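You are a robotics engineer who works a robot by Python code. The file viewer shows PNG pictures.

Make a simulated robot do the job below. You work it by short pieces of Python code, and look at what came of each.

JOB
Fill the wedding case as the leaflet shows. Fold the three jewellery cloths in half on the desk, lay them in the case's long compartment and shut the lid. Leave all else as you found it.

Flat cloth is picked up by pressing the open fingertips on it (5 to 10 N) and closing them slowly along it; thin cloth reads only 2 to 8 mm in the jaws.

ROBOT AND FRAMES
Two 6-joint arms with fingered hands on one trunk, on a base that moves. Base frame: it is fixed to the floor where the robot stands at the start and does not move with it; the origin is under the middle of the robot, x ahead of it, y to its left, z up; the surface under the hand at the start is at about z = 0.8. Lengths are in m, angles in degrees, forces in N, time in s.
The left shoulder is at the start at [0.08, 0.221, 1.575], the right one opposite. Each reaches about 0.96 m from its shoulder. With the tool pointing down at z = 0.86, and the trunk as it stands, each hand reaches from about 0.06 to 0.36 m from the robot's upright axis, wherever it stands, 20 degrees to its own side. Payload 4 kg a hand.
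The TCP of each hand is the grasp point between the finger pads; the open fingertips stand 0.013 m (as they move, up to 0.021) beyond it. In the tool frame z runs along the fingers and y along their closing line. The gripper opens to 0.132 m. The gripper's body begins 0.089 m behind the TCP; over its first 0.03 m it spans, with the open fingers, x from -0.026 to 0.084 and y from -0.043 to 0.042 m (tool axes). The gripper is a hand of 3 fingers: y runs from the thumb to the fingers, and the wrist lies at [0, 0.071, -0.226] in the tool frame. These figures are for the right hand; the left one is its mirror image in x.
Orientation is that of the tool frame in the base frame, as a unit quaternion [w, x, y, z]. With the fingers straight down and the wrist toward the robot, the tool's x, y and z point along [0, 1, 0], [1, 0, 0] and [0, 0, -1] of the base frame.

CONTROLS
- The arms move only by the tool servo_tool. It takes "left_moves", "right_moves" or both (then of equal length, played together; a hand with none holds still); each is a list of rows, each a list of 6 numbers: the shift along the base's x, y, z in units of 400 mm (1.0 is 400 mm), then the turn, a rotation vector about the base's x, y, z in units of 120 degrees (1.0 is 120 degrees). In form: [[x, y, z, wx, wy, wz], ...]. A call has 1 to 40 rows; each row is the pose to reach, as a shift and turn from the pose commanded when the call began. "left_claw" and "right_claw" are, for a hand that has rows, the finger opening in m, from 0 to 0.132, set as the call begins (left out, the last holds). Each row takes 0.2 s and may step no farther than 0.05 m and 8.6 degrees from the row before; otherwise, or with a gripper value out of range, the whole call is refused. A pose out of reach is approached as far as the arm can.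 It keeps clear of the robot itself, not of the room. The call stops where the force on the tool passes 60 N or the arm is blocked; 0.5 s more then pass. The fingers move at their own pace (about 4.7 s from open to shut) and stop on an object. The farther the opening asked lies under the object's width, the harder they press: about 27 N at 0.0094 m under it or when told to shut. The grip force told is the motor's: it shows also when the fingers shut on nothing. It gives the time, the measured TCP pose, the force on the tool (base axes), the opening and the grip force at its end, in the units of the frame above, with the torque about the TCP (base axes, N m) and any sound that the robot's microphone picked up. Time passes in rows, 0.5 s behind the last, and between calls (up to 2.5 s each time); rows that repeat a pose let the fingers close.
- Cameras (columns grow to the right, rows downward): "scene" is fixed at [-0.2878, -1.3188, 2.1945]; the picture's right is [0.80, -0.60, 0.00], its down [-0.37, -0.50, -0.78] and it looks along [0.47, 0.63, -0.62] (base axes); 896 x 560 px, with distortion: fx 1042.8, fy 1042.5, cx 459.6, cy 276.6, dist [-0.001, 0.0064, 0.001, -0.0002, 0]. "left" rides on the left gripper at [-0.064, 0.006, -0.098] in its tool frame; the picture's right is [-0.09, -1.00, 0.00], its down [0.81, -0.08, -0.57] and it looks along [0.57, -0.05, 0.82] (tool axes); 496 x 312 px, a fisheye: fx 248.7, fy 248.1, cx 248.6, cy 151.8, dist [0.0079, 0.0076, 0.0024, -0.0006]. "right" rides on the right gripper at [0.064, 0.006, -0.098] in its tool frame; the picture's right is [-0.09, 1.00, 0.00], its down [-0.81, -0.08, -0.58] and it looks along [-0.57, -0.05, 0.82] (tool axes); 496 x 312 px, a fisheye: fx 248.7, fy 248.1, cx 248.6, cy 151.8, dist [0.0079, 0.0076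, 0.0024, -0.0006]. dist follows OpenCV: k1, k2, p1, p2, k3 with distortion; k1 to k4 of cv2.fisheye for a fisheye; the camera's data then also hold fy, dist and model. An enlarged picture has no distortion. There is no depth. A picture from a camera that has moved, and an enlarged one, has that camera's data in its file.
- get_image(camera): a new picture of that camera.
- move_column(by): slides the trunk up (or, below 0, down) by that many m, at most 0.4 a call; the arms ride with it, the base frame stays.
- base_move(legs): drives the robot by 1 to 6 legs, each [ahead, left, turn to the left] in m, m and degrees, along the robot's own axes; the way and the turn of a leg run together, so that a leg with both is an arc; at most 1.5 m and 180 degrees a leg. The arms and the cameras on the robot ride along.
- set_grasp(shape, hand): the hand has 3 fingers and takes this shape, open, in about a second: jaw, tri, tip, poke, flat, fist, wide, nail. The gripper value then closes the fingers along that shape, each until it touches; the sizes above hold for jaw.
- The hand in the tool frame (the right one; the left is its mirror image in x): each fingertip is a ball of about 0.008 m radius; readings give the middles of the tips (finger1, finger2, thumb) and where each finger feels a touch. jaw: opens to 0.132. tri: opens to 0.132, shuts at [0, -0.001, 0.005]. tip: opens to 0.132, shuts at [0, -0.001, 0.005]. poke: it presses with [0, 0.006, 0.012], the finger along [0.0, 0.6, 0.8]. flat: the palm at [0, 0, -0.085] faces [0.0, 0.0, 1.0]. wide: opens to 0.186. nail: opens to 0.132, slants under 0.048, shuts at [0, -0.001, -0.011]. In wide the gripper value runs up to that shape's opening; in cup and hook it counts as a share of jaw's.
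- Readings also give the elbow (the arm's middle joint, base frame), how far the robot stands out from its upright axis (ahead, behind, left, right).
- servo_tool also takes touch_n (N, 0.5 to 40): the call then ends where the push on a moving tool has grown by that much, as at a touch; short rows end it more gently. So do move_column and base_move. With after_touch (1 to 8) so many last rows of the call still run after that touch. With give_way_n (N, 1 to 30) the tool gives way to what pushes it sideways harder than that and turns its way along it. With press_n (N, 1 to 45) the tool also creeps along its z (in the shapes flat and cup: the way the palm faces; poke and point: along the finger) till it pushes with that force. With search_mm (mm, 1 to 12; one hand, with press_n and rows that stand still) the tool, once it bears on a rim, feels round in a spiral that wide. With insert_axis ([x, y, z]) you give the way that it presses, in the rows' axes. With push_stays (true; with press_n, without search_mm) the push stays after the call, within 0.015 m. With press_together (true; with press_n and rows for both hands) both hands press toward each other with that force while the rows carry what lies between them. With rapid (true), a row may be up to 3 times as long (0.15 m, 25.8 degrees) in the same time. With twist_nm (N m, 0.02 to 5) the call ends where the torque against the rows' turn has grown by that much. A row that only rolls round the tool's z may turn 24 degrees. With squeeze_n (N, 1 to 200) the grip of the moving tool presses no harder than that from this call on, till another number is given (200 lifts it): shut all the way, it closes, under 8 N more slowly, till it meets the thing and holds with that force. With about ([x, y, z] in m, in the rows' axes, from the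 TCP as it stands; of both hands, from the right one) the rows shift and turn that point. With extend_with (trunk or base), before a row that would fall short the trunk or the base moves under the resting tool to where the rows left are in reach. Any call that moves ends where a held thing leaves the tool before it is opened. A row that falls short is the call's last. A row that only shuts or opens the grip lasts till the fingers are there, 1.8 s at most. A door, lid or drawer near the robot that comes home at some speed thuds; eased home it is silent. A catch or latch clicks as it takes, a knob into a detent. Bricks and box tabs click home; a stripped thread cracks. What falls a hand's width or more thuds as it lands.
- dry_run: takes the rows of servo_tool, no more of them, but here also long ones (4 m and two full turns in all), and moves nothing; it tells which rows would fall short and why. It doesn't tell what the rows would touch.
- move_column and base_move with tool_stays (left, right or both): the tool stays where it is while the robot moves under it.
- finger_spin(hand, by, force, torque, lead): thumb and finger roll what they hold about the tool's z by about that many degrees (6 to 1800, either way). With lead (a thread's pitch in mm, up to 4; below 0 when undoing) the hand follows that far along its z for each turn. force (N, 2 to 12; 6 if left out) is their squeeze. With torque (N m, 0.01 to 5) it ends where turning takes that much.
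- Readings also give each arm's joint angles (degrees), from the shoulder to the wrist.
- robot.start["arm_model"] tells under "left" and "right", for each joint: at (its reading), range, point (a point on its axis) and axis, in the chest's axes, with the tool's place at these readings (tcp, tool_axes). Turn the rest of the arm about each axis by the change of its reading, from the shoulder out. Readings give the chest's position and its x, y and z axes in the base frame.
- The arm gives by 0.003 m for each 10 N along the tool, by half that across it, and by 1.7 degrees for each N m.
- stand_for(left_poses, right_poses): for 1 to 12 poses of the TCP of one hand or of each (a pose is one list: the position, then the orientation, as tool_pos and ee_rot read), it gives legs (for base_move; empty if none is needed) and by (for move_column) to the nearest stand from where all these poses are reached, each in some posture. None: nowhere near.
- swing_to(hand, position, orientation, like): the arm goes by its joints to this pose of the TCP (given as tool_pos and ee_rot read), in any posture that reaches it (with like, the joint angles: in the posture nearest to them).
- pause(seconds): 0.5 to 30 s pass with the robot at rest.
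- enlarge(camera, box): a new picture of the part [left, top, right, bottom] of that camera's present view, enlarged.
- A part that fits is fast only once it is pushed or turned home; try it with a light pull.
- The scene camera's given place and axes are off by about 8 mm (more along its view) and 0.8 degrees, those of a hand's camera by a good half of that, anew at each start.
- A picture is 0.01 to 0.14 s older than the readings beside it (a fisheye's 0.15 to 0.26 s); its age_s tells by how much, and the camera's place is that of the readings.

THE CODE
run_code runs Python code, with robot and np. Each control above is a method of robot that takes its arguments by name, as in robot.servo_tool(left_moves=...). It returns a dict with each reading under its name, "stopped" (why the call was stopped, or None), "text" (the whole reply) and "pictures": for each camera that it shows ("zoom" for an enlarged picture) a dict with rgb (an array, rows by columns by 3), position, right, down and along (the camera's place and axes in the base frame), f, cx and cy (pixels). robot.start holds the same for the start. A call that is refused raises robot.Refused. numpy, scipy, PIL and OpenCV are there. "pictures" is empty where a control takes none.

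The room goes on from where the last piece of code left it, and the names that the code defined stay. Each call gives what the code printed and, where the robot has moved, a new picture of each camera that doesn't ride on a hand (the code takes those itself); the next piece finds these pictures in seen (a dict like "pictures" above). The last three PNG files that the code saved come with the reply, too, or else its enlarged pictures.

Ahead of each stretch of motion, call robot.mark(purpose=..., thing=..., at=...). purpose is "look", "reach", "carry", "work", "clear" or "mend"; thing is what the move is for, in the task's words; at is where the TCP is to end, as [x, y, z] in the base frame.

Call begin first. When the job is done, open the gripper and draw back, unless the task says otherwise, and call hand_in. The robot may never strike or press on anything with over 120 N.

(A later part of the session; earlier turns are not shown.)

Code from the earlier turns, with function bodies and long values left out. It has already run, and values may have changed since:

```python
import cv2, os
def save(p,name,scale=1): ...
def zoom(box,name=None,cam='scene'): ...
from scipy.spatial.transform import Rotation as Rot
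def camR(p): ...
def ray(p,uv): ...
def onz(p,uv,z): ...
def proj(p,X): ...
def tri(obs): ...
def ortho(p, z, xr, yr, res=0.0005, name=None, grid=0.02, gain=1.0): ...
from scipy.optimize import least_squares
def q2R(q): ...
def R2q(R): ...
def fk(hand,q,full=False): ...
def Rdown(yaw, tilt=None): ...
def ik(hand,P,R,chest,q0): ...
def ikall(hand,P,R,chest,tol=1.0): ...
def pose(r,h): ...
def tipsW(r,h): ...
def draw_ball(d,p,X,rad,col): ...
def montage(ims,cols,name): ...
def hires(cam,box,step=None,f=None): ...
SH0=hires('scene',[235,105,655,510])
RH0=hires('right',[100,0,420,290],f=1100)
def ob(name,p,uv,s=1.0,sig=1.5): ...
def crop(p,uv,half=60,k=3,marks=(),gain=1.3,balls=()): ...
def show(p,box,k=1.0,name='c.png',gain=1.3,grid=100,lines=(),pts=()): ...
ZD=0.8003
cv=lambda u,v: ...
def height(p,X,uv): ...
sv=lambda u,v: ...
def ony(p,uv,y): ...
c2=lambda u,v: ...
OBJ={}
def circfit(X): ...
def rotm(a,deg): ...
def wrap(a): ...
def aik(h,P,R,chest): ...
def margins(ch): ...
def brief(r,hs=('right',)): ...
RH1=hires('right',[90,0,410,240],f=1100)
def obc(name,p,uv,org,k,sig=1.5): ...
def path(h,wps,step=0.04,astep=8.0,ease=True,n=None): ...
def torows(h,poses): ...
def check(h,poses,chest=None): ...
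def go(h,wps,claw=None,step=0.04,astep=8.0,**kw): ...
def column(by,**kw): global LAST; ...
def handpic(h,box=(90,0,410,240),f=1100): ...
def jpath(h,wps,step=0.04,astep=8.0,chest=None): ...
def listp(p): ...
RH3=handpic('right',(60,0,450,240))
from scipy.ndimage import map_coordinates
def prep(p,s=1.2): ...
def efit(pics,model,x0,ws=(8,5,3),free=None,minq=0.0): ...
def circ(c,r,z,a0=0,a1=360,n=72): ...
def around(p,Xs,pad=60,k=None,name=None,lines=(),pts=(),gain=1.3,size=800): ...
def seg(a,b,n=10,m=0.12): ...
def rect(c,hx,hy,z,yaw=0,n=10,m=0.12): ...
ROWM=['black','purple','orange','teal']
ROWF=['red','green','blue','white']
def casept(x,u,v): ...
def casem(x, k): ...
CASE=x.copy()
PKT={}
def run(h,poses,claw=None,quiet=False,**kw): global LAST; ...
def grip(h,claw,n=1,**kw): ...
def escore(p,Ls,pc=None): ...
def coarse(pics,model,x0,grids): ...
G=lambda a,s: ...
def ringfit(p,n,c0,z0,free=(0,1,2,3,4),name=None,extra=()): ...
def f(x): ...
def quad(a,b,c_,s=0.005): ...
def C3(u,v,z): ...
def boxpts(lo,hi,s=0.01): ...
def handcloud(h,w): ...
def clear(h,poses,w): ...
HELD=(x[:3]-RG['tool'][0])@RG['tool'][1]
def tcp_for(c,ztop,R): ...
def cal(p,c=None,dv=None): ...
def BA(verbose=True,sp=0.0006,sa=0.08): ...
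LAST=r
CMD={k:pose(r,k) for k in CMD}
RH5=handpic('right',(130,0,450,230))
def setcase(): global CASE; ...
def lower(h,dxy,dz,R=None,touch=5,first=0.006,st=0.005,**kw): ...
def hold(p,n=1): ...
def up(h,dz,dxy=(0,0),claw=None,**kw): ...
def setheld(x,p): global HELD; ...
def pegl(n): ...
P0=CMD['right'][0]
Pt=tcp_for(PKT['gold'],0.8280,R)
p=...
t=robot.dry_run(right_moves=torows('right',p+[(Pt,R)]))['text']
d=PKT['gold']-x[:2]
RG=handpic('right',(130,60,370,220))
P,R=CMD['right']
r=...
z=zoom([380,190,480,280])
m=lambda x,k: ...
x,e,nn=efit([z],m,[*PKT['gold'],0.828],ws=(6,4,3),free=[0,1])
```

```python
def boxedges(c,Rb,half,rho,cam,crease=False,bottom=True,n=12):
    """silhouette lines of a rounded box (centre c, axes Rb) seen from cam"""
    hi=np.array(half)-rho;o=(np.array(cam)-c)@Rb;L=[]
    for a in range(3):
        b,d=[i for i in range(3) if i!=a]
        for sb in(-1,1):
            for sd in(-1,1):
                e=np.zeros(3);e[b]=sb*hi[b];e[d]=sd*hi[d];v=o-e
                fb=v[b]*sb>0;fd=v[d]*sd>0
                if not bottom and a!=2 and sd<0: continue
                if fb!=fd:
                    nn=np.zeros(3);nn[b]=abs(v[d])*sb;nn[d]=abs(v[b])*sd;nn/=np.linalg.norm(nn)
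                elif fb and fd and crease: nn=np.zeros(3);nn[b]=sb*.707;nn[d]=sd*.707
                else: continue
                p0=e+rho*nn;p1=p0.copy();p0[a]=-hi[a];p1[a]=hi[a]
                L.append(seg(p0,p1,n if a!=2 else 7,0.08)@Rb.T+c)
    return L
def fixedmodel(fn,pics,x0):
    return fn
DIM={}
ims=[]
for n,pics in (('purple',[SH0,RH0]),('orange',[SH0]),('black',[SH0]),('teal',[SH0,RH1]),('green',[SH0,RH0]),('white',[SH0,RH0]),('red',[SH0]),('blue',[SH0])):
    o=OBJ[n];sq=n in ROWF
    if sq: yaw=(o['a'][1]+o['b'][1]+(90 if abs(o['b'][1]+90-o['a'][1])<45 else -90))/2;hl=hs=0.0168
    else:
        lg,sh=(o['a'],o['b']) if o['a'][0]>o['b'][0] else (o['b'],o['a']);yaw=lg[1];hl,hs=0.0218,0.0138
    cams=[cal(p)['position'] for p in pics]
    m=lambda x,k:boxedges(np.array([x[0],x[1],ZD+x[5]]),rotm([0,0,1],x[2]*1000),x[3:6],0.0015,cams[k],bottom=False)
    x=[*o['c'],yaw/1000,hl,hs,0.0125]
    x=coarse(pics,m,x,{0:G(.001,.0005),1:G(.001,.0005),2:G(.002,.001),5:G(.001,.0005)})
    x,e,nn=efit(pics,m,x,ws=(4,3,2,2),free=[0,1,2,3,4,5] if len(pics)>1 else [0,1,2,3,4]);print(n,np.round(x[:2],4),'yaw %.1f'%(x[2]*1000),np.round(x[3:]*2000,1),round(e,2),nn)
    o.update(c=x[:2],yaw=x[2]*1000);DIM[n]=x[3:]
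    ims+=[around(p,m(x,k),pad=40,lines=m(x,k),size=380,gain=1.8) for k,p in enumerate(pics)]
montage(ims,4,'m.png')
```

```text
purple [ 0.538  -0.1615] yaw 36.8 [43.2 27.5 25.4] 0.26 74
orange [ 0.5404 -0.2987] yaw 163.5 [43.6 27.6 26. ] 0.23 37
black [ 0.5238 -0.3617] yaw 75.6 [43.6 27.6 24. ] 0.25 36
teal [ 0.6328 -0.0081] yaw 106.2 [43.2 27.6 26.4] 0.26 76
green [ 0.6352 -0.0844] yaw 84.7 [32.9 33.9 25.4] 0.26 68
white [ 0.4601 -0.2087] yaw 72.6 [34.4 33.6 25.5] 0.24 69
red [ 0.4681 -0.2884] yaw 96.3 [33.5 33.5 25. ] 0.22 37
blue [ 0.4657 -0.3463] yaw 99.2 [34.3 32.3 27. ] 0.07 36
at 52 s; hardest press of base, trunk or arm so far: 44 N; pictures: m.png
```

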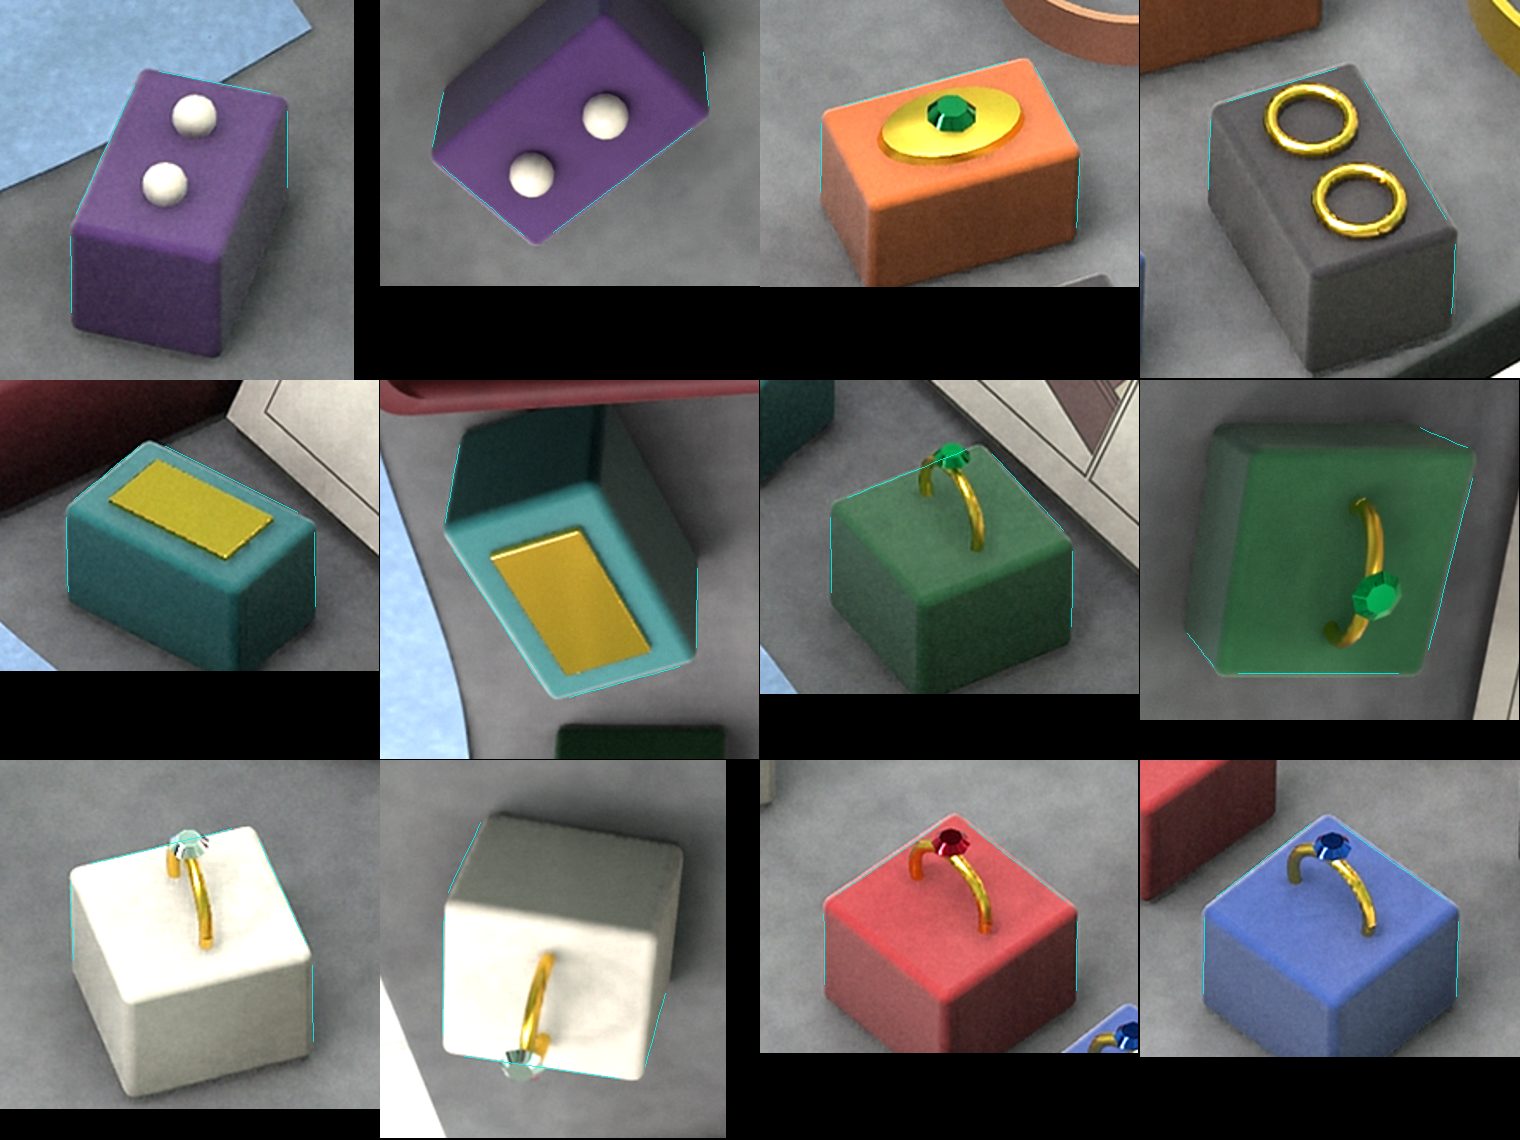

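```python
HALF=lambda n: np.array([.017,.017,.013]) if n in ROWF else np.array([.022,.014,.013])
for n,pics in (('purple',[SH0,RH0]),('orange',[SH0]),('black',[SH0]),('teal',[SH0,RH1]),('green',[SH0,RH0]),('white',[SH0,RH0]),('red',[SH0]),('blue',[SH0])):
    o=OBJ[n];cams=[cal(p)['position'] for p in pics]
    m=lambda x,k:boxedges(np.array([x[0],x[1],0.813]),rotm([0,0,1],x[2]*1000),HALF(n),0.0022,cams[k],bottom=False)
    x=coarse(pics,m,[*o['c'],o['yaw']/1000],{0:G(.002,.0004),1:G(.002,.0004),2:G(.002,.001)})
    x,e,nn=efit(pics,m,x,ws=(3,2,2));print(n,np.round(x[:2],4),'yaw %.1f'%(x[2]*1000),round(e,2),nn);o.update(c=x[:2],yaw=x[2]*1000)
ch=np.array(LAST['chest position'])
for n,y in (('black',OBJ['black']['yaw']-90),('teal',OBJ['teal']['yaw']-90)):
    for cz in ((1.48,1.49,1.50,1.51) if n=='black' else (1.54,1.56,1.58)):
        print(n,cz,[(t,np.round(aik('right',np.r_[OBJ[n]['c'],0.825+dz],Rdown(y)@rotm([1,0,0],-t),[ch[0],ch[1],cz])[0][[3,5]],1).tolist()) for t,dz in ((0,0),(0,0.03),(4,0),(4,0.03),(8,0.03))])
for n in ROWM: print(n,[(cz,np.round(aik('right',np.r_[PKT[n],0.831],Rdown(179.3),[ch[0],ch[1],cz])[0][[3,4,5,6]]).tolist()) for cz in (1.46,1.5,1.56,1.58)])
print(Rdown(0)@rotm([1,0,0],-4)[:,2])
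```

```text
purple [ 0.5381 -0.1613] yaw 37.3 0.46 70
orange [ 0.5407 -0.2983] yaw 163.5 0.24 37
black [ 0.5229 -0.3627] yaw 75.6 0.22 37
teal [ 0.6332 -0.0076] yaw 105.6 0.29 66
green [ 0.6353 -0.084 ] yaw 84.6 0.28 56
white [ 0.4599 -0.209 ] yaw 72.8 0.27 66
red [ 0.4677 -0.2889] yaw 96.2 0.2 38
blue [ 0.4667 -0.3449] yaw 99.0 0.29 34
black 1.48 [(0, [40.3, -108.3]), (0, [50.4, -115.1]), (4, [48.1, -108.1]), (4, [56.6, -114.2]), (8, [61.8, -112.7])]
black 1.49 [(0, [35.9, -105.5]), (0, [47.4, -113.0]), (4, [44.8, -105.8]), (4, [54.0, -112.3]), (8, [59.5, -110.9])]
black 1.5 [(0, [30.5, -102.2]), (0, [44.1, -110.8]), (4, [41.0, -103.3]), (4, [51.2, -110.2]), (8, [57.0, -109.0])]
black 1.51 [(0, [22.3, -97.6]), (0, [40.3, -108.3]), (4, [36.5, -100.5]), (4, [48.1, -108.1]), (8, [54.3, -107.0])]
teal 1.54 [(0, [35.5, -103.6]), (0, [48.2, -111.9]), (4, [44.8, -103.8]), (4, [55.0, -110.9]), (8, [60.6, -109.2])]
teal 1.56 [(0, [17.9, -93.4]), (0, [40.4, -106.7]), (4, [35.4, -97.8]), (4, [48.5, -106.3]), (8, [54.9, -105.0])]
teal 1.58 [(0, [12.1, -89.3]), (0, [29.2, -99.7]), (4, [16.0, -86.7]), (4, [40.5, -101.0]), (8, [48.1, -100.3])]
black [(1.46, [65.0, -24.0, -52.0, -140.0]), (1.5, [55.0, -27.0, -45.0, -136.0]), (1.56, [30.0, -39.0, -31.0, -121.0]), (1.58, [12.0, -54.0, -24.0, -104.0])]
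purple [(1.46, [72.0, -20.0, -52.0, -148.0]), (1.5, [63.0, -22.0, -45.0, -145.0]), (1.56, [44.0, -29.0, -33.0, -135.0]), (1.58, [34.0, -35.0, -27.0, -129.0])]
orange [(1.46, [77.0, -14.0, -51.0, -157.0]), (1.5, [68.0, -16.0, -44.0, -154.0]), (1.56, [51.0, -21.0, -32.0, -148.0]), (1.58, [44.0, -25.0, -27.0, -144.0])]
teal [(1.46, [80.0, -9.0, -50.0, -166.0]), (1.5, [72.0, -10.0, -43.0, -165.0]), (1.56, [56.0, -13.0, -32.0, -161.0]), (1.58, [49.0, -15.0, -27.0, -158.0])]
[ 0.06975647  0.         -0.99756405]
at 52 s; hardest press of base, trunk or arm so far: 44 N; pictures: none, as the robot has not moved
```

```python
def blockfit(pics,n,c3,yaw,free=(0,1,2,3),name=None,rng=0.003,extra=(),bottom=True,R0=None):
    cams=[cal(p)['position'] for p in pics]
    Rb=lambda x: Rot.from_rotvec([x[4]*10,x[5]*10,0]).as_matrix()@rotm([0,0,1],x[3]*1000)
    m=lambda x,k:boxedges(np.array(x[:3]),Rb(x),HALF(n),0.0022,cams[k],crease=False,bottom=bottom)
    x=coarse(pics,m,[*c3,yaw/1000,0,0],{0:G(rng,.0005),1:G(rng,.0005),3:G(.003,.0015)})
    x,e,nn=efit(pics,m,x,ws=(6,4,3,2),free=list(free))
    s='%s centre %s yaw %.1f tilt %s err %.2f n %d'%(n,np.round(x[:3],4),x[3]*1000,np.round(np.degrees(x[4:]*10),1),e,nn)
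    if 'tool' in pics[0]:
        P,R=pics[0]['tool'];s+=' in tool %s'%np.round((x[:3]-P)@R*1000,1)
    print(s)
    if name: montage([around(p,m(x,k)+list(extra),pad=150 if p['cam']!='scene' else 60,lines=m(x,k)+list(extra),size=900,gain=1.6) for k,p in enumerate(pics)],2 if len(pics)>1 else 1,name)
    return x,Rb(x)
n='purple';c=OBJ[n]['c'];yw=OBJ[n]['yaw']+90;R=Rdown(yw);Pg=np.r_[c,0.8255]
p=path('right',[([0.67,0.14,0.892],Rdown(140)),([0.575,-0.05,0.89],Rdown(131)),(Pg+[0.002,0.006,0.045],R),(Pg+[0,0,0.025],R),(Pg,R)],step=0.035);check('right',p);clear('right',p,0.06)
robot.mark(purpose='reach',thing='purple earring block',at=Pg.tolist())
r=run('right',p,claw=0.042)
r=grip('right',0.0,squeeze_n=8)
RG=handpic('right',(170,70,330,220))
x,Rb=blockfit([RG],n,[*c,0.813],OBJ[n]['yaw'],name='c.png')
```

```text
rows 15 min margin 29.7 at 12 [  18.   -9.    0.  108.  -24.  -66. -142.] end [  19.   -9.    0.  101.  -25.  -59. -140.] max dq 10.0
clearance mm {}
t 55.2 stopped None chest [0.1163, 0.2219, 1.4565] base [0.1138, 0.2208, -0.0]
right [ 0.5389 -0.162   0.8252] yaw 127.3 z [ 0.001  0.003 -1.   ] F [0.0, 0.2, -0.4] T [-0.04, 0.0, 0.01] open 0.043 grip 0.1
  tips [[0.0115, 0.0287, 0.0047], [-0.0127, 0.0295, 0.0049], [-0.0007, -0.0298, 0.0036]] q [19.8, -9.5, 0.0, 101.0, -24.0, -58.7, -140.5]
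right joints allow a turn about the tool's z of: [90.0, -20.0] | hardest press of base, trunk or arm so far: 44 N
t 56.7 stopped None chest [0.1164, 0.2219, 1.4565] base [0.1138, 0.2208, -0.0]
right [ 0.5388 -0.162   0.8253] yaw 127.3 z [ 0.001  0.003 -1.   ] F [0.1, -0.4, -0.2] T [0.04, 0.0, 0.02] open 0.0269 grip 8.3
  tips [[0.012, 0.0215, 0.0047], [-0.0122, 0.0212, 0.0054], [-0.0002, -0.0197, 0.0029]] q [19.8, -9.5, 0.0, 101.0, -24.0, -58.7, -140.5]
right joints allow a turn about the tool's z of: [90.0, -20.0] | hardest press of base, trunk or arm so far: 44 N
purple centre [ 0.5367 -0.1618  0.813 ] yaw 37.2 tilt [0. 0.] err 0.55 n 49 in tool [ 1.6  1.5 12.3]
at 57 s; hardest press of base, trunk or arm so far: 44 N; pictures: scene, c.png
```

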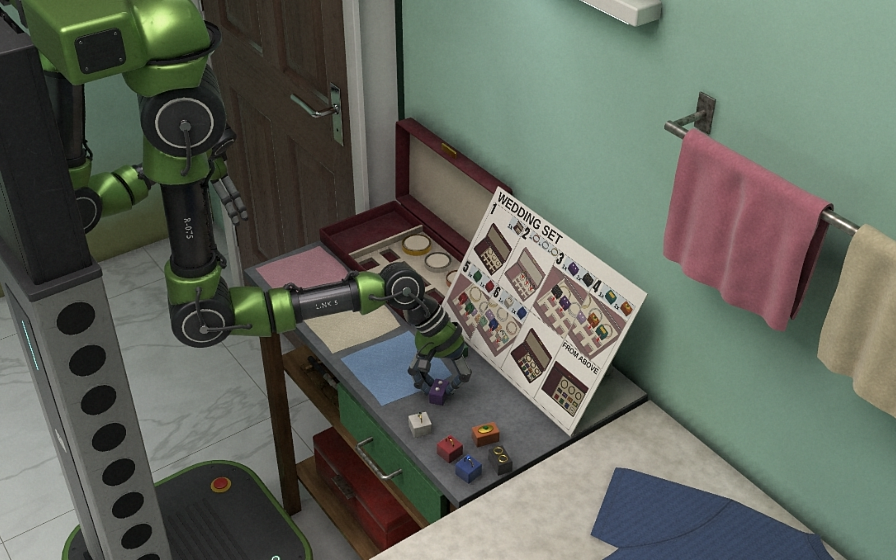

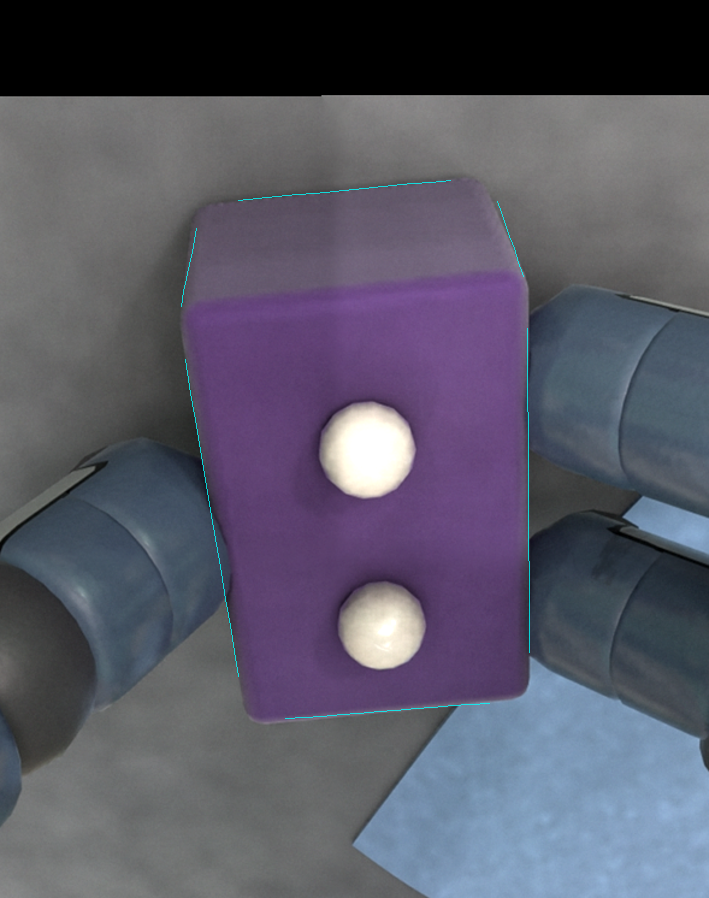

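```python
def setblock(x,Rb,p):
    global HELD,HELDR
    P,R=p['tool'];HELD=(x[:3]-P)@R;HELDR=R.T@Rb
def blockpose(h='right'):
    P,R=CMD[h];Rb=R@HELDR;return P+R@HELD,Rb
def tool_for(c3,yawb,near):
    """tool pose that puts the held block level at c3 with its axes along yawb (mod 180), nearest to tool yaw 'near'"""
    best=None
    for k in range(4):
        if k%2: continue
        R=rotm([0,0,1],yawb+90*k)@HELDR.T;y=np.degrees(np.arctan2(R[1,1],R[0,1]))
        if best is None or abs(wrap(y-near))<best[0]: best=(abs(wrap(y-near)),R)
    R=best[1];return np.array(c3)-R@HELD,R
setblock(x,Rb,RG)
ZI=CASE[2];YC=CASE[3]*1000
Pt,R=tool_for([*PKT[n],ZI+0.013+0.008],90+YC,180)
robot.mark(purpose='carry',thing='purple earring block',at=(Pt-[0,0,0.018]).tolist())
r=column(0.036)
P0=CMD['right'][0]
p=hold(path('right',[(P0+[0.01,0.03,0.022],Rdown(131)),([0.60,0.05,0.892],Rdown(155)),([0.675,0.175,0.885],Rdown(175)),(Pt+[0,0,0.012],R),(Pt,R)],step=0.035),2);check('right',p);clear('right',p,0.03)
r=run('right',p)
RG=handpic('right',(110,0,400,220));save(RG,'rh.png',0.8)
```

```text
t 57.7 stopped None chest [0.116, 0.2219, 1.4928] base [0.1138, 0.2208, -0.0]
right [ 0.5381 -0.162   0.8613] yaw 127.3 z [ 0.001  0.003 -1.   ] F [-0.1, 0.0, -0.8] T [-0.01, -0.02, -0.01] open 0.0269 grip 8.2
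  tips [[0.012, 0.0215, 0.0047], [-0.0122, 0.0212, 0.0054], [-0.0002, -0.0197, 0.0029]] q [19.8, -9.5, 0.0, 101.0, -24.0, -58.7, -140.5]
hardest press of base, trunk or arm so far: 44 N
rows 15 min margin 24.1 at 11 [ -24.   16.    0.   72.  -20.  -52. -148.] end [ -24.   16.    0.   68.  -20.  -49. -147.] max dq 9.0
clearance mm {}
t 60.7 stopped None chest [0.1171, 0.2227, 1.4924] base [0.1138, 0.2208, -0.0]
right [0.7021 0.1935 0.8499] yaw 179.1 z [ 0.003 -0.003 -1.   ] F [-0.1, -0.4, 0.0] T [0.07, -0.02, 0.02] open 0.0255 grip 8.1
  tips [[0.0125, 0.0194, 0.0049], [-0.0121, 0.0207, 0.0047], [-0.0007, -0.0209, 0.0048]] q [-24.0, 15.6, 0.0, 69.8, -21.1, -49.8, -146.6]
right joints allow a turn about the tool's z of: [110.0, -10.0] | hardest press of base, trunk or arm so far: 44 N
at 61 s; hardest press of base, trunk or arm so far: 44 N; pictures: scene, rh.png
```

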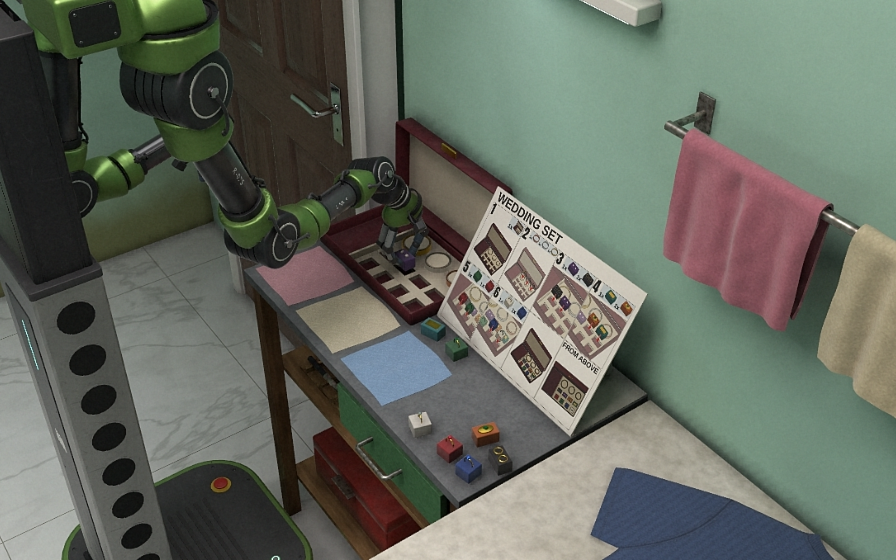

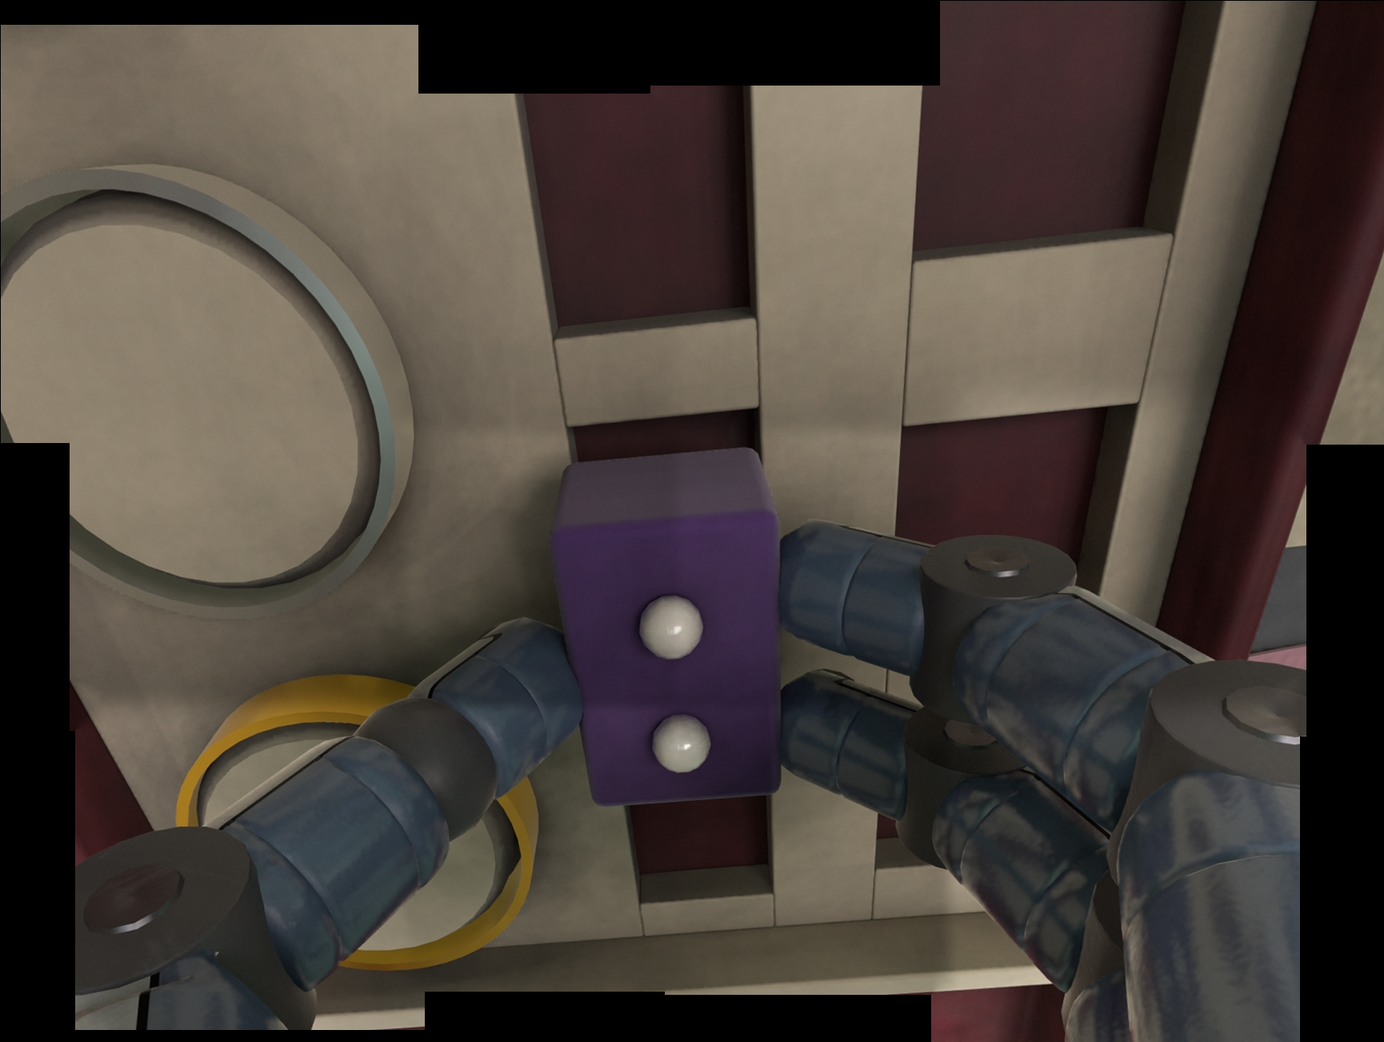

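```python
FILLED=set()
def pocket_edges():
    E=[]
    for n in ROWM+ROWF:
        if n in FILLED: continue
        hx,hy=(CASE[6],CASE[7]) if n in ROWM else (CASE[8],CASE[9])
        for L in rect(PKT[n],hx,hy,CASE[2],CASE[3]*1000,n=14,m=0.08):
            t=L[-1]-L[0];nn=np.array([t[1],-t[0],0]);nn/=np.linalg.norm(nn)
            if nn[:2]@(PKT[n]-L[0,:2])<0: nn=-nn
            E+=[(P,nn,t/np.linalg.norm(t)) for P in L]
    return [np.array(a) for a in zip(*E)]
def casefit(p,about,free=(0,1,2,3),ws=(22,10,6,4),rad=0.11):
    X,Nn,Tn=pocket_edges();pc=cal(p);k=(((X-pc['position'])@pc['along'])>0.04)&(np.linalg.norm(X[:,:2]-about,axis=1)<rad);X,Nn,Tn=X[k],Nn[k],Tn[k]
    c=np.r_[about,0];x=np.zeros(4);T=lambda x:(X-c)@rotm([0,0,1],x[3]*1000).T+c+x[:3]
    g=cv2.GaussianBlur(p['rgb'].astype(np.float32),(0,0),1.0);free=list(free)
    for w in ws:
        Xc=T(x);U=proj(pc,Xc);Tt=proj(pc,Xc+Tn*.001)-U;N=np.c_[Tt[:,1],-Tt[:,0]];N/=np.linalg.norm(N,axis=1,keepdims=True);N*=np.sign(((proj(pc,Xc+Nn*.001)-U)*N).sum(1))[:,None]
        t=np.arange(-w-4,w+3.01,0.25);Q=U[:,None]+N[:,None]*t[None,:,None]
        v=np.stack([map_coordinates(g[...,c_],[Q[...,1],Q[...,0]],order=1,mode='constant') for c_ in range(3)],-1)
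        o=v[:,:12].mean(1)+1e-3;beige=(o[:,0]>70)&(o[:,1]/o[:,0]>0.82)&(o[:,1]/o[:,0]<1.02)&(o[:,2]/o[:,0]>0.62)&(o[:,2]/o[:,0]<0.93)
        I=v[...,1]/o[:,1:2];lo=I<0.8;i=lo.argmax(1);ok=beige&lo.any(1)&(i>12)&(v.sum(2).min(1)>3)
        gr=-np.gradient(I,axis=1);tt=np.zeros(len(U))
        for j in np.where(ok)[0]:
            a,b=max(0,i[j]-5),min(len(t),i[j]+6);tt[j]=t[a+gr[j,a:b].argmax()]
            ins=v[j,min(len(t)-1,i[j]+12)]
            if ins[2]>ins[0]*1.02: ok[j]=False
        TG=U+N*tt[:,None]
        def f(y):
            xx=x.copy();xx[free]=y;return np.r_[((proj(pc,T(xx))-TG)*N).sum(1)[ok],xx[2]/0.001,xx[3]/0.0005]
        s=least_squares(f,x[free],loss='cauchy',f_scale=max(1,w/5),x_scale=1e-3);x[free]=s.x
    print('case offset mm',np.round(x[:3]*1000,2),'yaw %.2f'%(x[3]*1000),'err %.2f'%np.median(np.abs(s.fun)),'n',ok.sum())
    return x,T(x)[ok]
def align(n,p,name='c.png',blockfree=(0,1,2,3)):
    c3,Rb=blockpose();yb=np.degrees(np.arctan2(Rb[1,0],Rb[0,0]))
    x,Rb=blockfit([p],n,c3,yb,rng=0.002,free=blockfree);xc,pts=casefit(p,PKT[n])
    d=PKT[n]+xc[:2]-x[:2];dyaw=(90+YC+xc[3]*1000-x[3]*1000+45)%90-45;gap=x[2]-0.013-(ZI+xc[2])
    print('shift mm',np.round(d*1000,2),'dyaw %.2f'%dyaw,'gap mm %.1f'%(gap*1000))
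    L=boxedges(x[:3],Rb,HALF(n),.0022,cal(p)['position'])
    show(p,(0,0,p['rgb'].shape[1],p['rgb'].shape[0]),0.8,name,lines=L,pts=pts[::2],gain=1.4)
    return d,dyaw,gap,x
d,dyaw,gap,x=align(n,RG)
z=zoom([360,215,460,305]);z['cam']='scene';xs,_=blockfit([z],n,x[:3],x[3]*1000,free=(0,1,3),name='c2.png',rng=0.002)
```

```text
purple centre [0.7022 0.1918 0.8377] yaw 88.8 tilt [0. 0.] err 0.45 n 56 in tool [ 1.6 -0.1 12.2]
case offset mm [ 1.53  0.19 -3.04] yaw 0.11 err 0.49 n 160
shift mm [-0.78 -0.63] dyaw 0.59 gap mm 11.5
purple centre [0.7022 0.1925 0.8377] yaw 88.2 tilt [0. 0.] err 0.26 n 57
at 61 s; hardest press of base, trunk or arm so far: 44 N; pictures: c.png, c2.png
```

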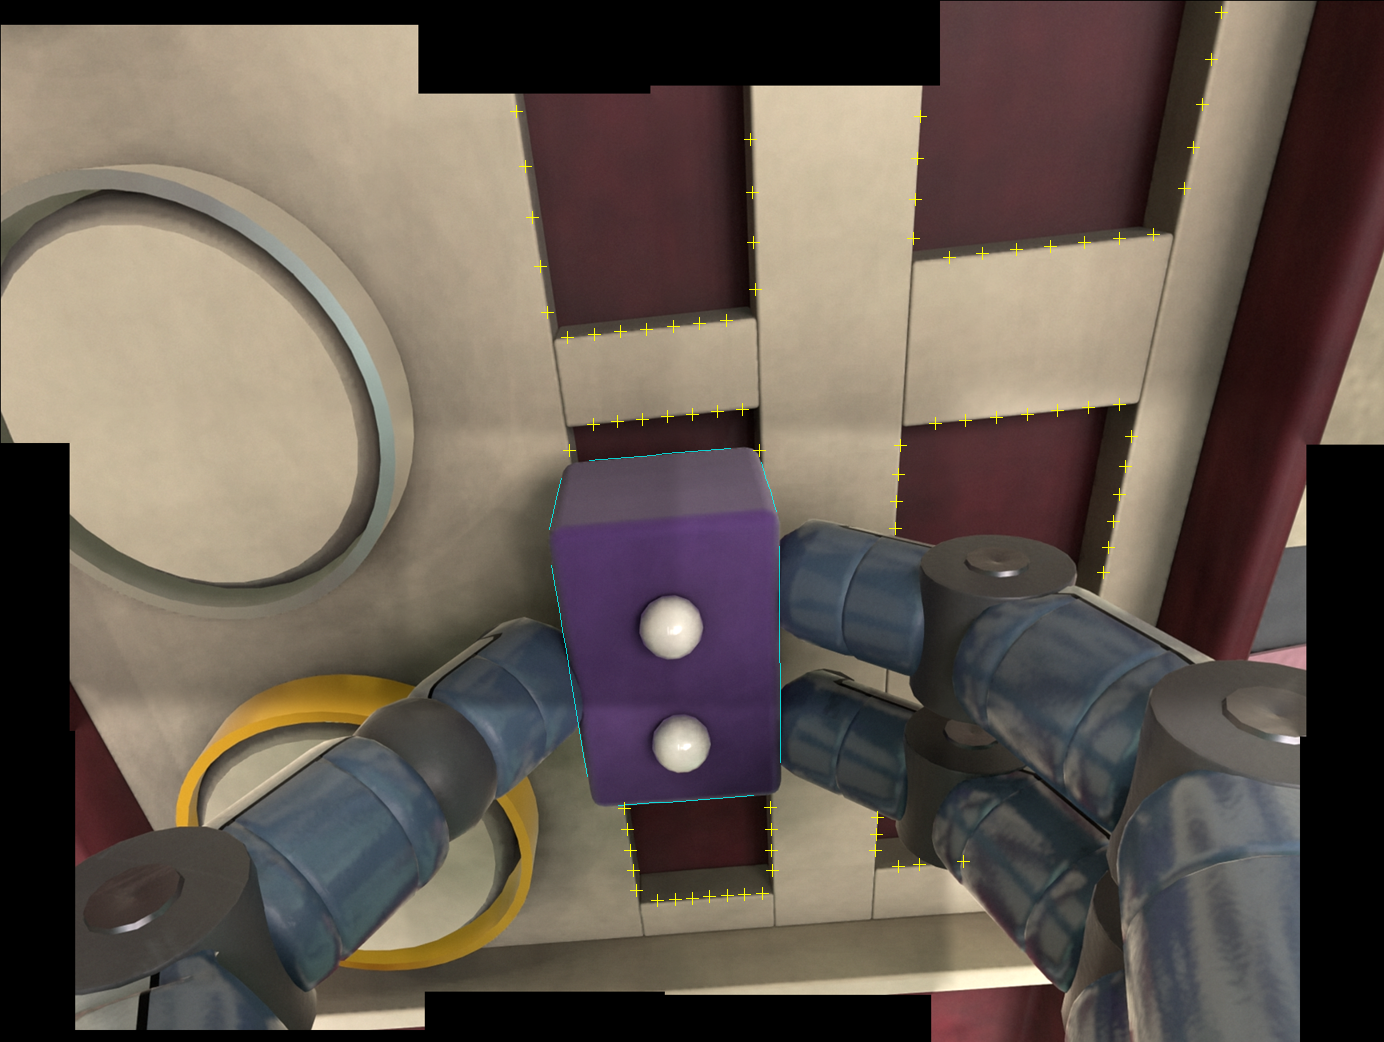

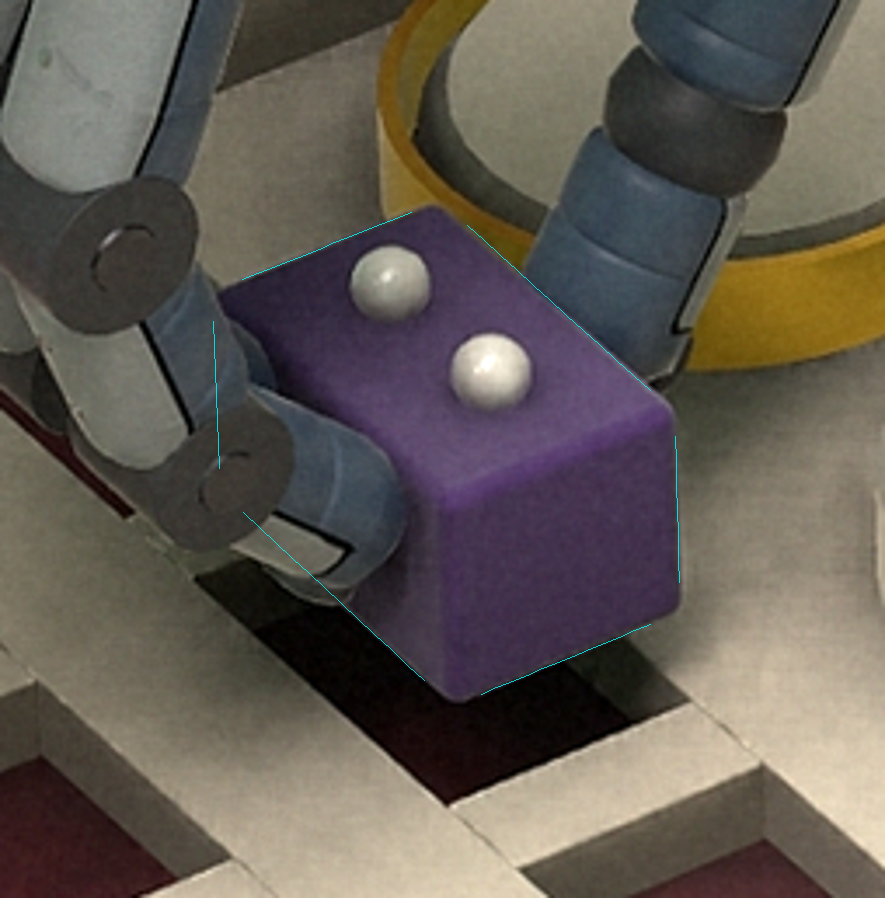

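```python
xx=ringfit(RG,'silver',PKT['silver'],0.828,free=(0,1,2))
print(PKT['silver'])
for fr in ((0,1,3),(0,1,2,3)):
    casefit(RG,PKT[n],free=fr)
print('scene');casefit(z,PKT[n],free=(0,1,3),ws=(6,4,3));print('RH5');casefit(RH5,PKT['teal'],ws=(8,6,4));print('RH1');casefit(RH1,PKT['orange'],ws=(8,6,4))
print(RG['tool'][0],RG['position'],RG['tool'][0]+RG['tool'][1]@[0.064,0.006,-0.098],RG['along'])
for p in (RH0,RH1,RH3,RH5,RG): print(np.round((p['position']-p['tool'][0])@p['tool'][1],4),np.round(np.array(p['along'])@p['tool'][1],4))
```

```text
silver top centre [0.7676 0.1586 0.8261] tilt [0. 0.] err 0.29 100 in tool [ 33.8 -65.9  24.1]
[0.76652746 0.15830483]
case offset mm [ 1.55 -0.78  0.  ] yaw 0.12 err 1.95 n 100
case offset mm [ 1.53  0.19 -3.04] yaw 0.11 err 0.49 n 160
scene
case offset mm [0.15 0.14 0.  ] yaw -0.04 err 0.25 n 246
RH5
case offset mm [ 0.19 -0.32 -0.15] yaw 0.08 err 0.47 n 182
RH1
case offset mm [-0.03 -0.04  0.01] yaw 0.01 err 0.25 n 293
[0.7021 0.1935 0.8499] [0.695  0.1305 0.948 ] [0.69483064 0.12988041 0.94806163] [ 0.0652  0.57   -0.819 ]
[ 0.0646  0.0062 -0.0979] [-0.5724 -0.053   0.8183]
[ 0.0647  0.006  -0.098 ] [-0.5727 -0.0509  0.8182]
[ 0.0635  0.0062 -0.0982] [-0.573  -0.0521  0.8179]
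[ 0.0633  0.0064 -0.098 ] [-0.5725 -0.052   0.8182]
[ 0.0634  0.0058 -0.0979] [-0.5732 -0.054   0.8176]
at 61 s; hardest press of base, trunk or arm so far: 44 N; pictures: none, as the robot has not moved
```

```python
def settle(s=0.5):
    global LAST
    LAST=robot.pause(seconds=s)
    for k in CMD: CMD[k]=pose(LAST,k)
settle();brief(LAST)
RG=handpic('right',(110,0,400,220))
d,dyaw,gap,x=align(n,RG,name=None)
z=zoom([360,215,460,305]);z['cam']='scene';xs,_=blockfit([z],n,x[:3],x[3]*1000,free=(0,1,3),rng=0.002);print(PKT[n])
```

```text
t 61.2 stopped None chest [0.1176, 0.2229, 1.4924] base [0.1138, 0.2208, -0.0]
right [0.7022 0.1933 0.8495] yaw 179.0 z [ 0.004 -0.001 -1.   ] F [-0.5, -0.3, 0.1] T [0.04, -0.07, 0.01] open 0.0255 grip 8.0
  tips [[0.0125, 0.0194, 0.0049], [-0.0121, 0.0207, 0.0047], [-0.0007, -0.0209, 0.0048]] q [-24.0, 15.5, 0.0, 69.8, -21.1, -49.8, -146.5]
hardest press of base, trunk or arm so far: 44 N
purple centre [0.7022 0.1917 0.8373] yaw 88.8 tilt [0. 0.] err 0.34 n 57 in tool [ 1.6 -0.  12.2]
case offset mm [ 0.66 -0.17 -0.67] yaw 0.02 err 0.42 n 161
shift mm [-1.72 -0.87] dyaw 0.50 gap mm 8.6
purple centre [0.7023 0.1924 0.8373] yaw 88.2 tilt [0. 0.] err 0.32 n 60
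[0.69985304 0.19100015]
at 61 s; hardest press of base, trunk or arm so far: 44 N; pictures: scene, 296_zoom.png, 297_zoom.png, 298_zoom.png
```

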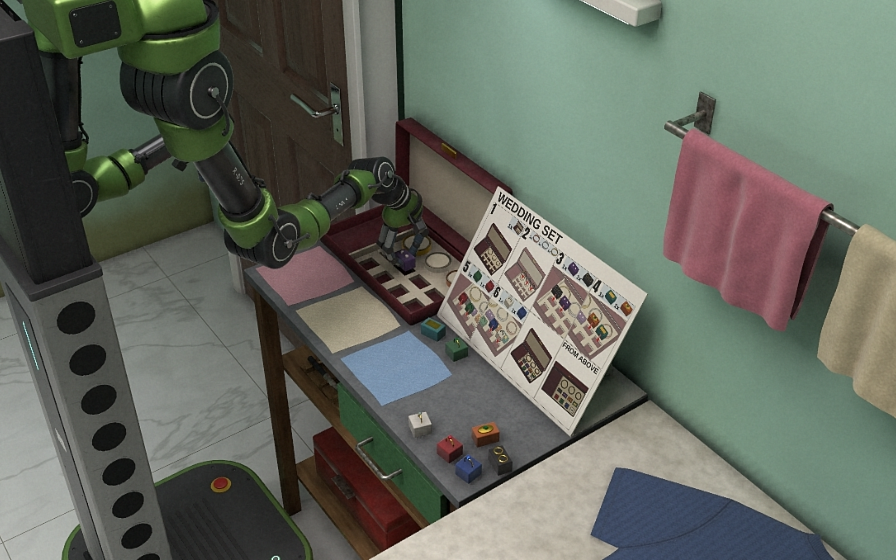

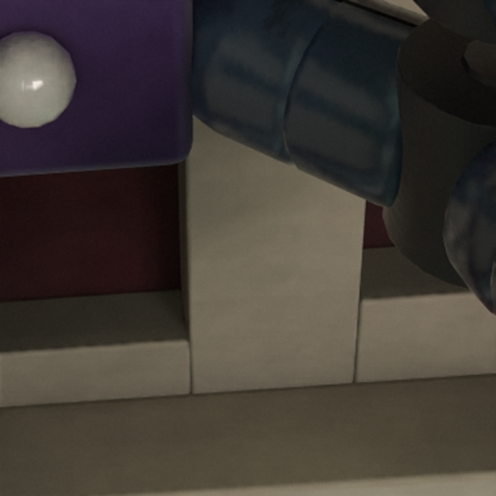

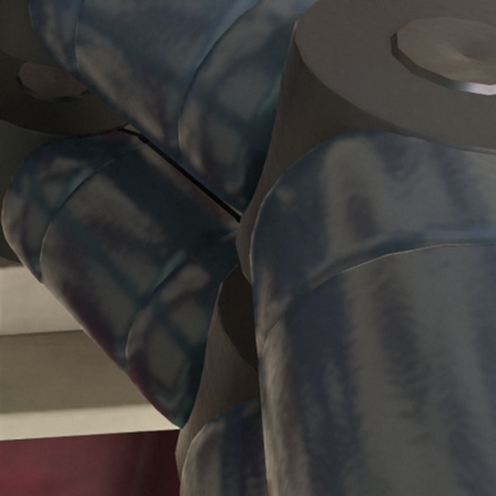

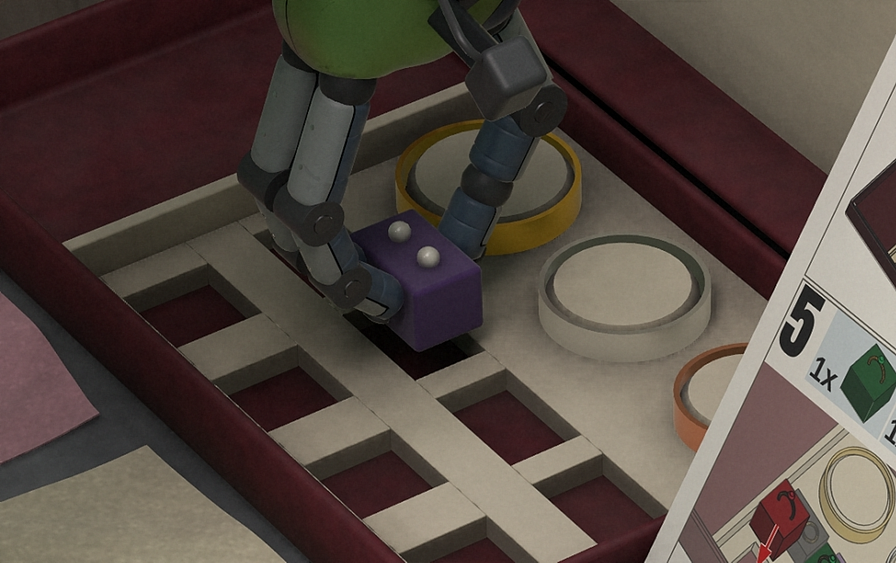

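```python
def insert(d,dyaw,gap,depth=0.0103,touch=4,h='right'):
    P,R=CMD[h];R2=rotm([0,0,1],dyaw)@R;tot=gap+depth
    zs=np.r_[0.003,np.linspace(0.006,tot,int(np.ceil((tot-0.006)/0.004))+1)]
    r=run(h,[(P+[d[0],d[1],-z_],R2) for z_ in zs],touch_n=touch)
    print('in the pocket by mm %.1f'%((P[2]-CMD[h][0][2]-gap)*1000));return r
r=insert([-0.0018,-0.00085],0.6,gap)
z=zoom([360,215,460,305],'c.png')
```

```text
t 62.8 stopped None chest [0.1175, 0.2228, 1.4924] base [0.1138, 0.2208, -0.0]
right [0.7005 0.1922 0.8309] yaw 179.7 z [ 0.004 -0.001 -1.   ] F [0.5, 0.2, 0.4] T [-0.05, 0.12, 0.01] open 0.0255 grip 8.3
  tips [[0.0125, 0.0194, 0.0049], [-0.0121, 0.0207, 0.0047], [-0.0007, -0.0209, 0.0048]] q [-23.8, 15.9, 0.0, 66.1, -21.6, -46.4, -145.9]
right joints allow a turn about the tool's z of: [90.0, -10.0] | hardest press of base, trunk or arm so far: 44 N
in the pocket by mm 10.0
at 63 s; hardest press of base, trunk or arm so far: 44 N; pictures: scene, c.png
```

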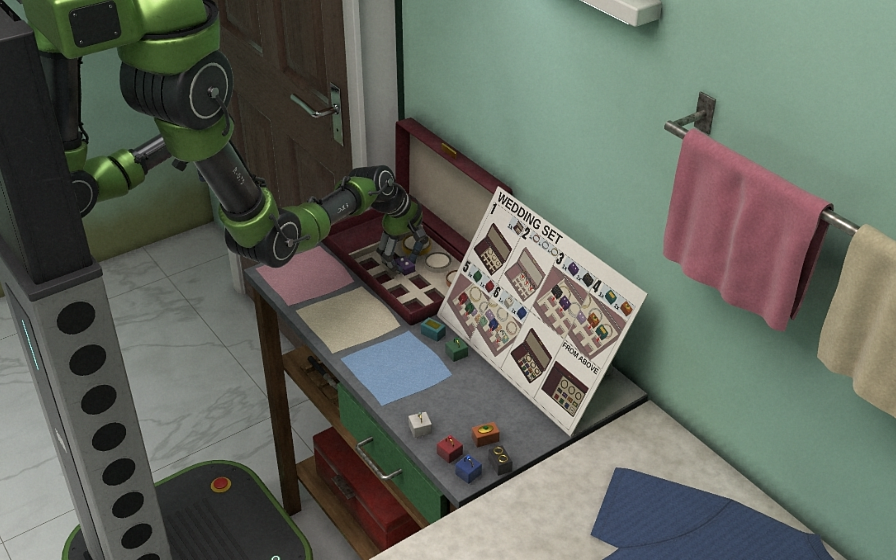

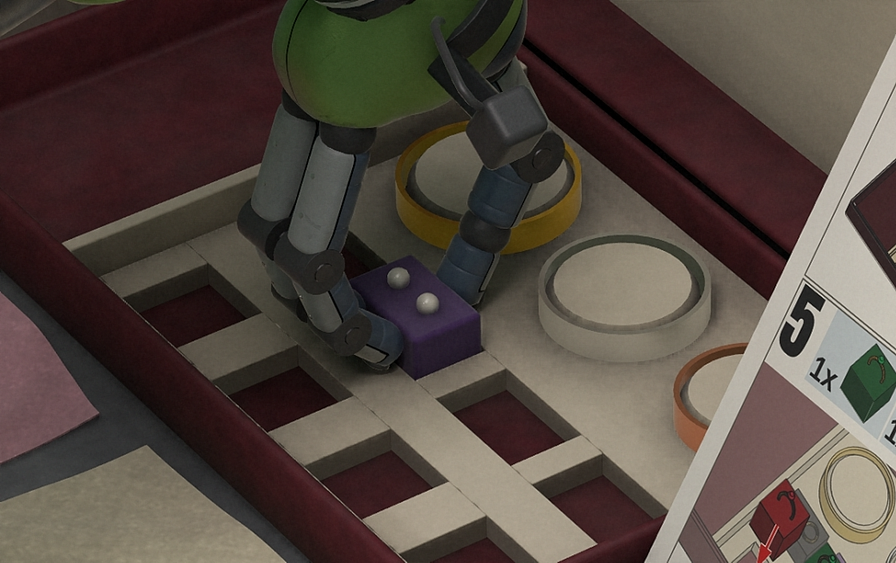

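```python
robot.mark(purpose='clear',thing='purple earring block',at=(CMD['right'][0]+[0,0,0.045]).tolist())
r=grip('right',0.036);FILLED.add('purple')
RG=handpic('right',(170,70,330,220))
x,Rb=blockfit([RG],n,[*PKT[n],0.819],90+YC,bottom=False,name='c.png')
n='black';c=OBJ[n]['c'];yw=OBJ[n]['yaw']-90;R=Rdown(yw);Pg=np.r_[c,0.8265]+R@[0,0.001,0]
P0,R0_=CMD['right']
p=jpath('right',[(P0+[0,0,0.025],R0_),(P0+[-0.02,-0.02,0.06],Rdown(172)),([0.615,-0.04,0.90],Rdown(115)),([0.59,-0.23,0.885],Rdown(45)),([0.545,-0.34,0.862],Rdown(-2)),(Pg+[0,0,0.022],R)],step=0.04)
p+=[(Pg+[0,0,0.012],R),(Pg+[0,0,0.004],R),(Pg,R)]
check('right',p);clear('right',p,0.036);listp(p)
print(robot.dry_run(right_moves=torows('right',p))['text'])
```

```text
t 64.0 stopped None chest [0.1174, 0.2228, 1.4924] base [0.1138, 0.2208, -0.0]
right [0.7001 0.192  0.8306] yaw 179.7 z [ 0.001 -0.004 -1.   ] F [0.7, -0.1, 0.2] T [0.01, 0.12, 0.01] open 0.0354 grip 0.1
  tips [[0.0116, 0.0248, 0.0043], [-0.0113, 0.0257, 0.0055], [0.0004, -0.0268, 0.004]] q [-23.8, 15.9, 0.0, 66.1, -21.6, -46.4, -145.9]
right joints allow a turn about the tool's z of: [90.0, -10.0] | hardest press of base, trunk or arm so far: 44 N
purple centre [0.7004 0.1916 0.819 ] yaw 89.3 tilt [0. 0.] err 0.39 n 44 in tool [ 0.3 -0.2 11.6]
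rows 30 min margin 3.0 at 24 [  40.   29.    0.   50.  -24. -112.  -38.] end [  44.   35.    0.   35.  -19. -105.  -28.] max dq 10.0
clearance mm {}
[0.7   0.192 0.854] yaw 180 z [ 0. -0. -1.]
[0.686 0.178 0.886] yaw 174 z [ 0.01  0.   -1.  ]
[0.666 0.153 0.893] yaw 166 z [-0.02 -0.   -1.  ]
[0.654 0.123 0.896] yaw 159 z [-0.03 -0.01 -1.  ]
[0.646 0.091 0.898] yaw 151 z [-0.03 -0.01 -1.  ]
[0.639 0.058 0.899] yaw 143 z [-0.03 -0.02 -1.  ]
[0.633 0.027 0.9  ] yaw 135 z [-0.02 -0.02 -1.  ]
[ 0.626 -0.002  0.901] yaw 128 z [-0.01 -0.02 -1.  ]
[ 0.619 -0.027  0.901] yaw 120 z [-0.   -0.01 -1.  ]
[ 0.613 -0.047  0.9  ] yaw 112 z [ 0.    0.01 -1.  ]
[ 0.608 -0.066  0.898] yaw 104 z [ 0.    0.02 -1.  ]
[ 0.605 -0.085  0.896] yaw 97 z [ 0.01  0.03 -1.  ]
[ 0.603 -0.104  0.894] yaw 89 z [ 0.01  0.04 -1.  ]
[ 0.602 -0.124  0.891] yaw 81 z [ 0.    0.04 -1.  ]
[ 0.6   -0.145  0.889] yaw 73 z [ 0.    0.04 -1.  ]
[ 0.599 -0.167  0.888] yaw 65 z [ 0.    0.04 -1.  ]
[ 0.597 -0.19   0.887] yaw 58 z [-0.    0.03 -1.  ]
[ 0.593 -0.214  0.886] yaw 50 z [-0.    0.01 -1.  ]
[ 0.588 -0.239  0.884] yaw 42 z [ 0.   -0.01 -1.  ]
[ 0.582 -0.261  0.882] yaw 34 z [ 0.   -0.02 -1.  ]
[ 0.577 -0.28   0.879] yaw 26 z [ 0.   -0.02 -1.  ]
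[ 0.57  -0.297  0.875] yaw 19 z [ 0.   -0.01 -1.  ]
[ 0.562 -0.313  0.871] yaw 11 z [ 0. -0. -1.]
[ 0.553 -0.329  0.866] yaw 3 z [ 0. -0. -1.]
[ 0.541 -0.346  0.86 ] yaw -5 z [-0. -0. -1.]
[ 0.53  -0.357  0.853] yaw -11 z [-0. -0. -1.]
[ 0.524 -0.363  0.849] yaw -14 z [ 0. -0. -1.]
[ 0.524 -0.363  0.838] yaw -14 z [ 0.  0. -1.]
[ 0.524 -0.363  0.83 ] yaw -14 z [ 0.  0. -1.]
[ 0.524 -0.363  0.826] yaw -14 z [ 0.  0. -1.]
every row is in reach
right fingertips at the last pose, as now bent (base frame): [[0.551, -0.357, 0.821], [0.546, -0.38, 0.821], [0.498, -0.356, 0.822]]
at 64 s; hardest press of base, trunk or arm so far: 44 N; pictures: scene, c.png
```

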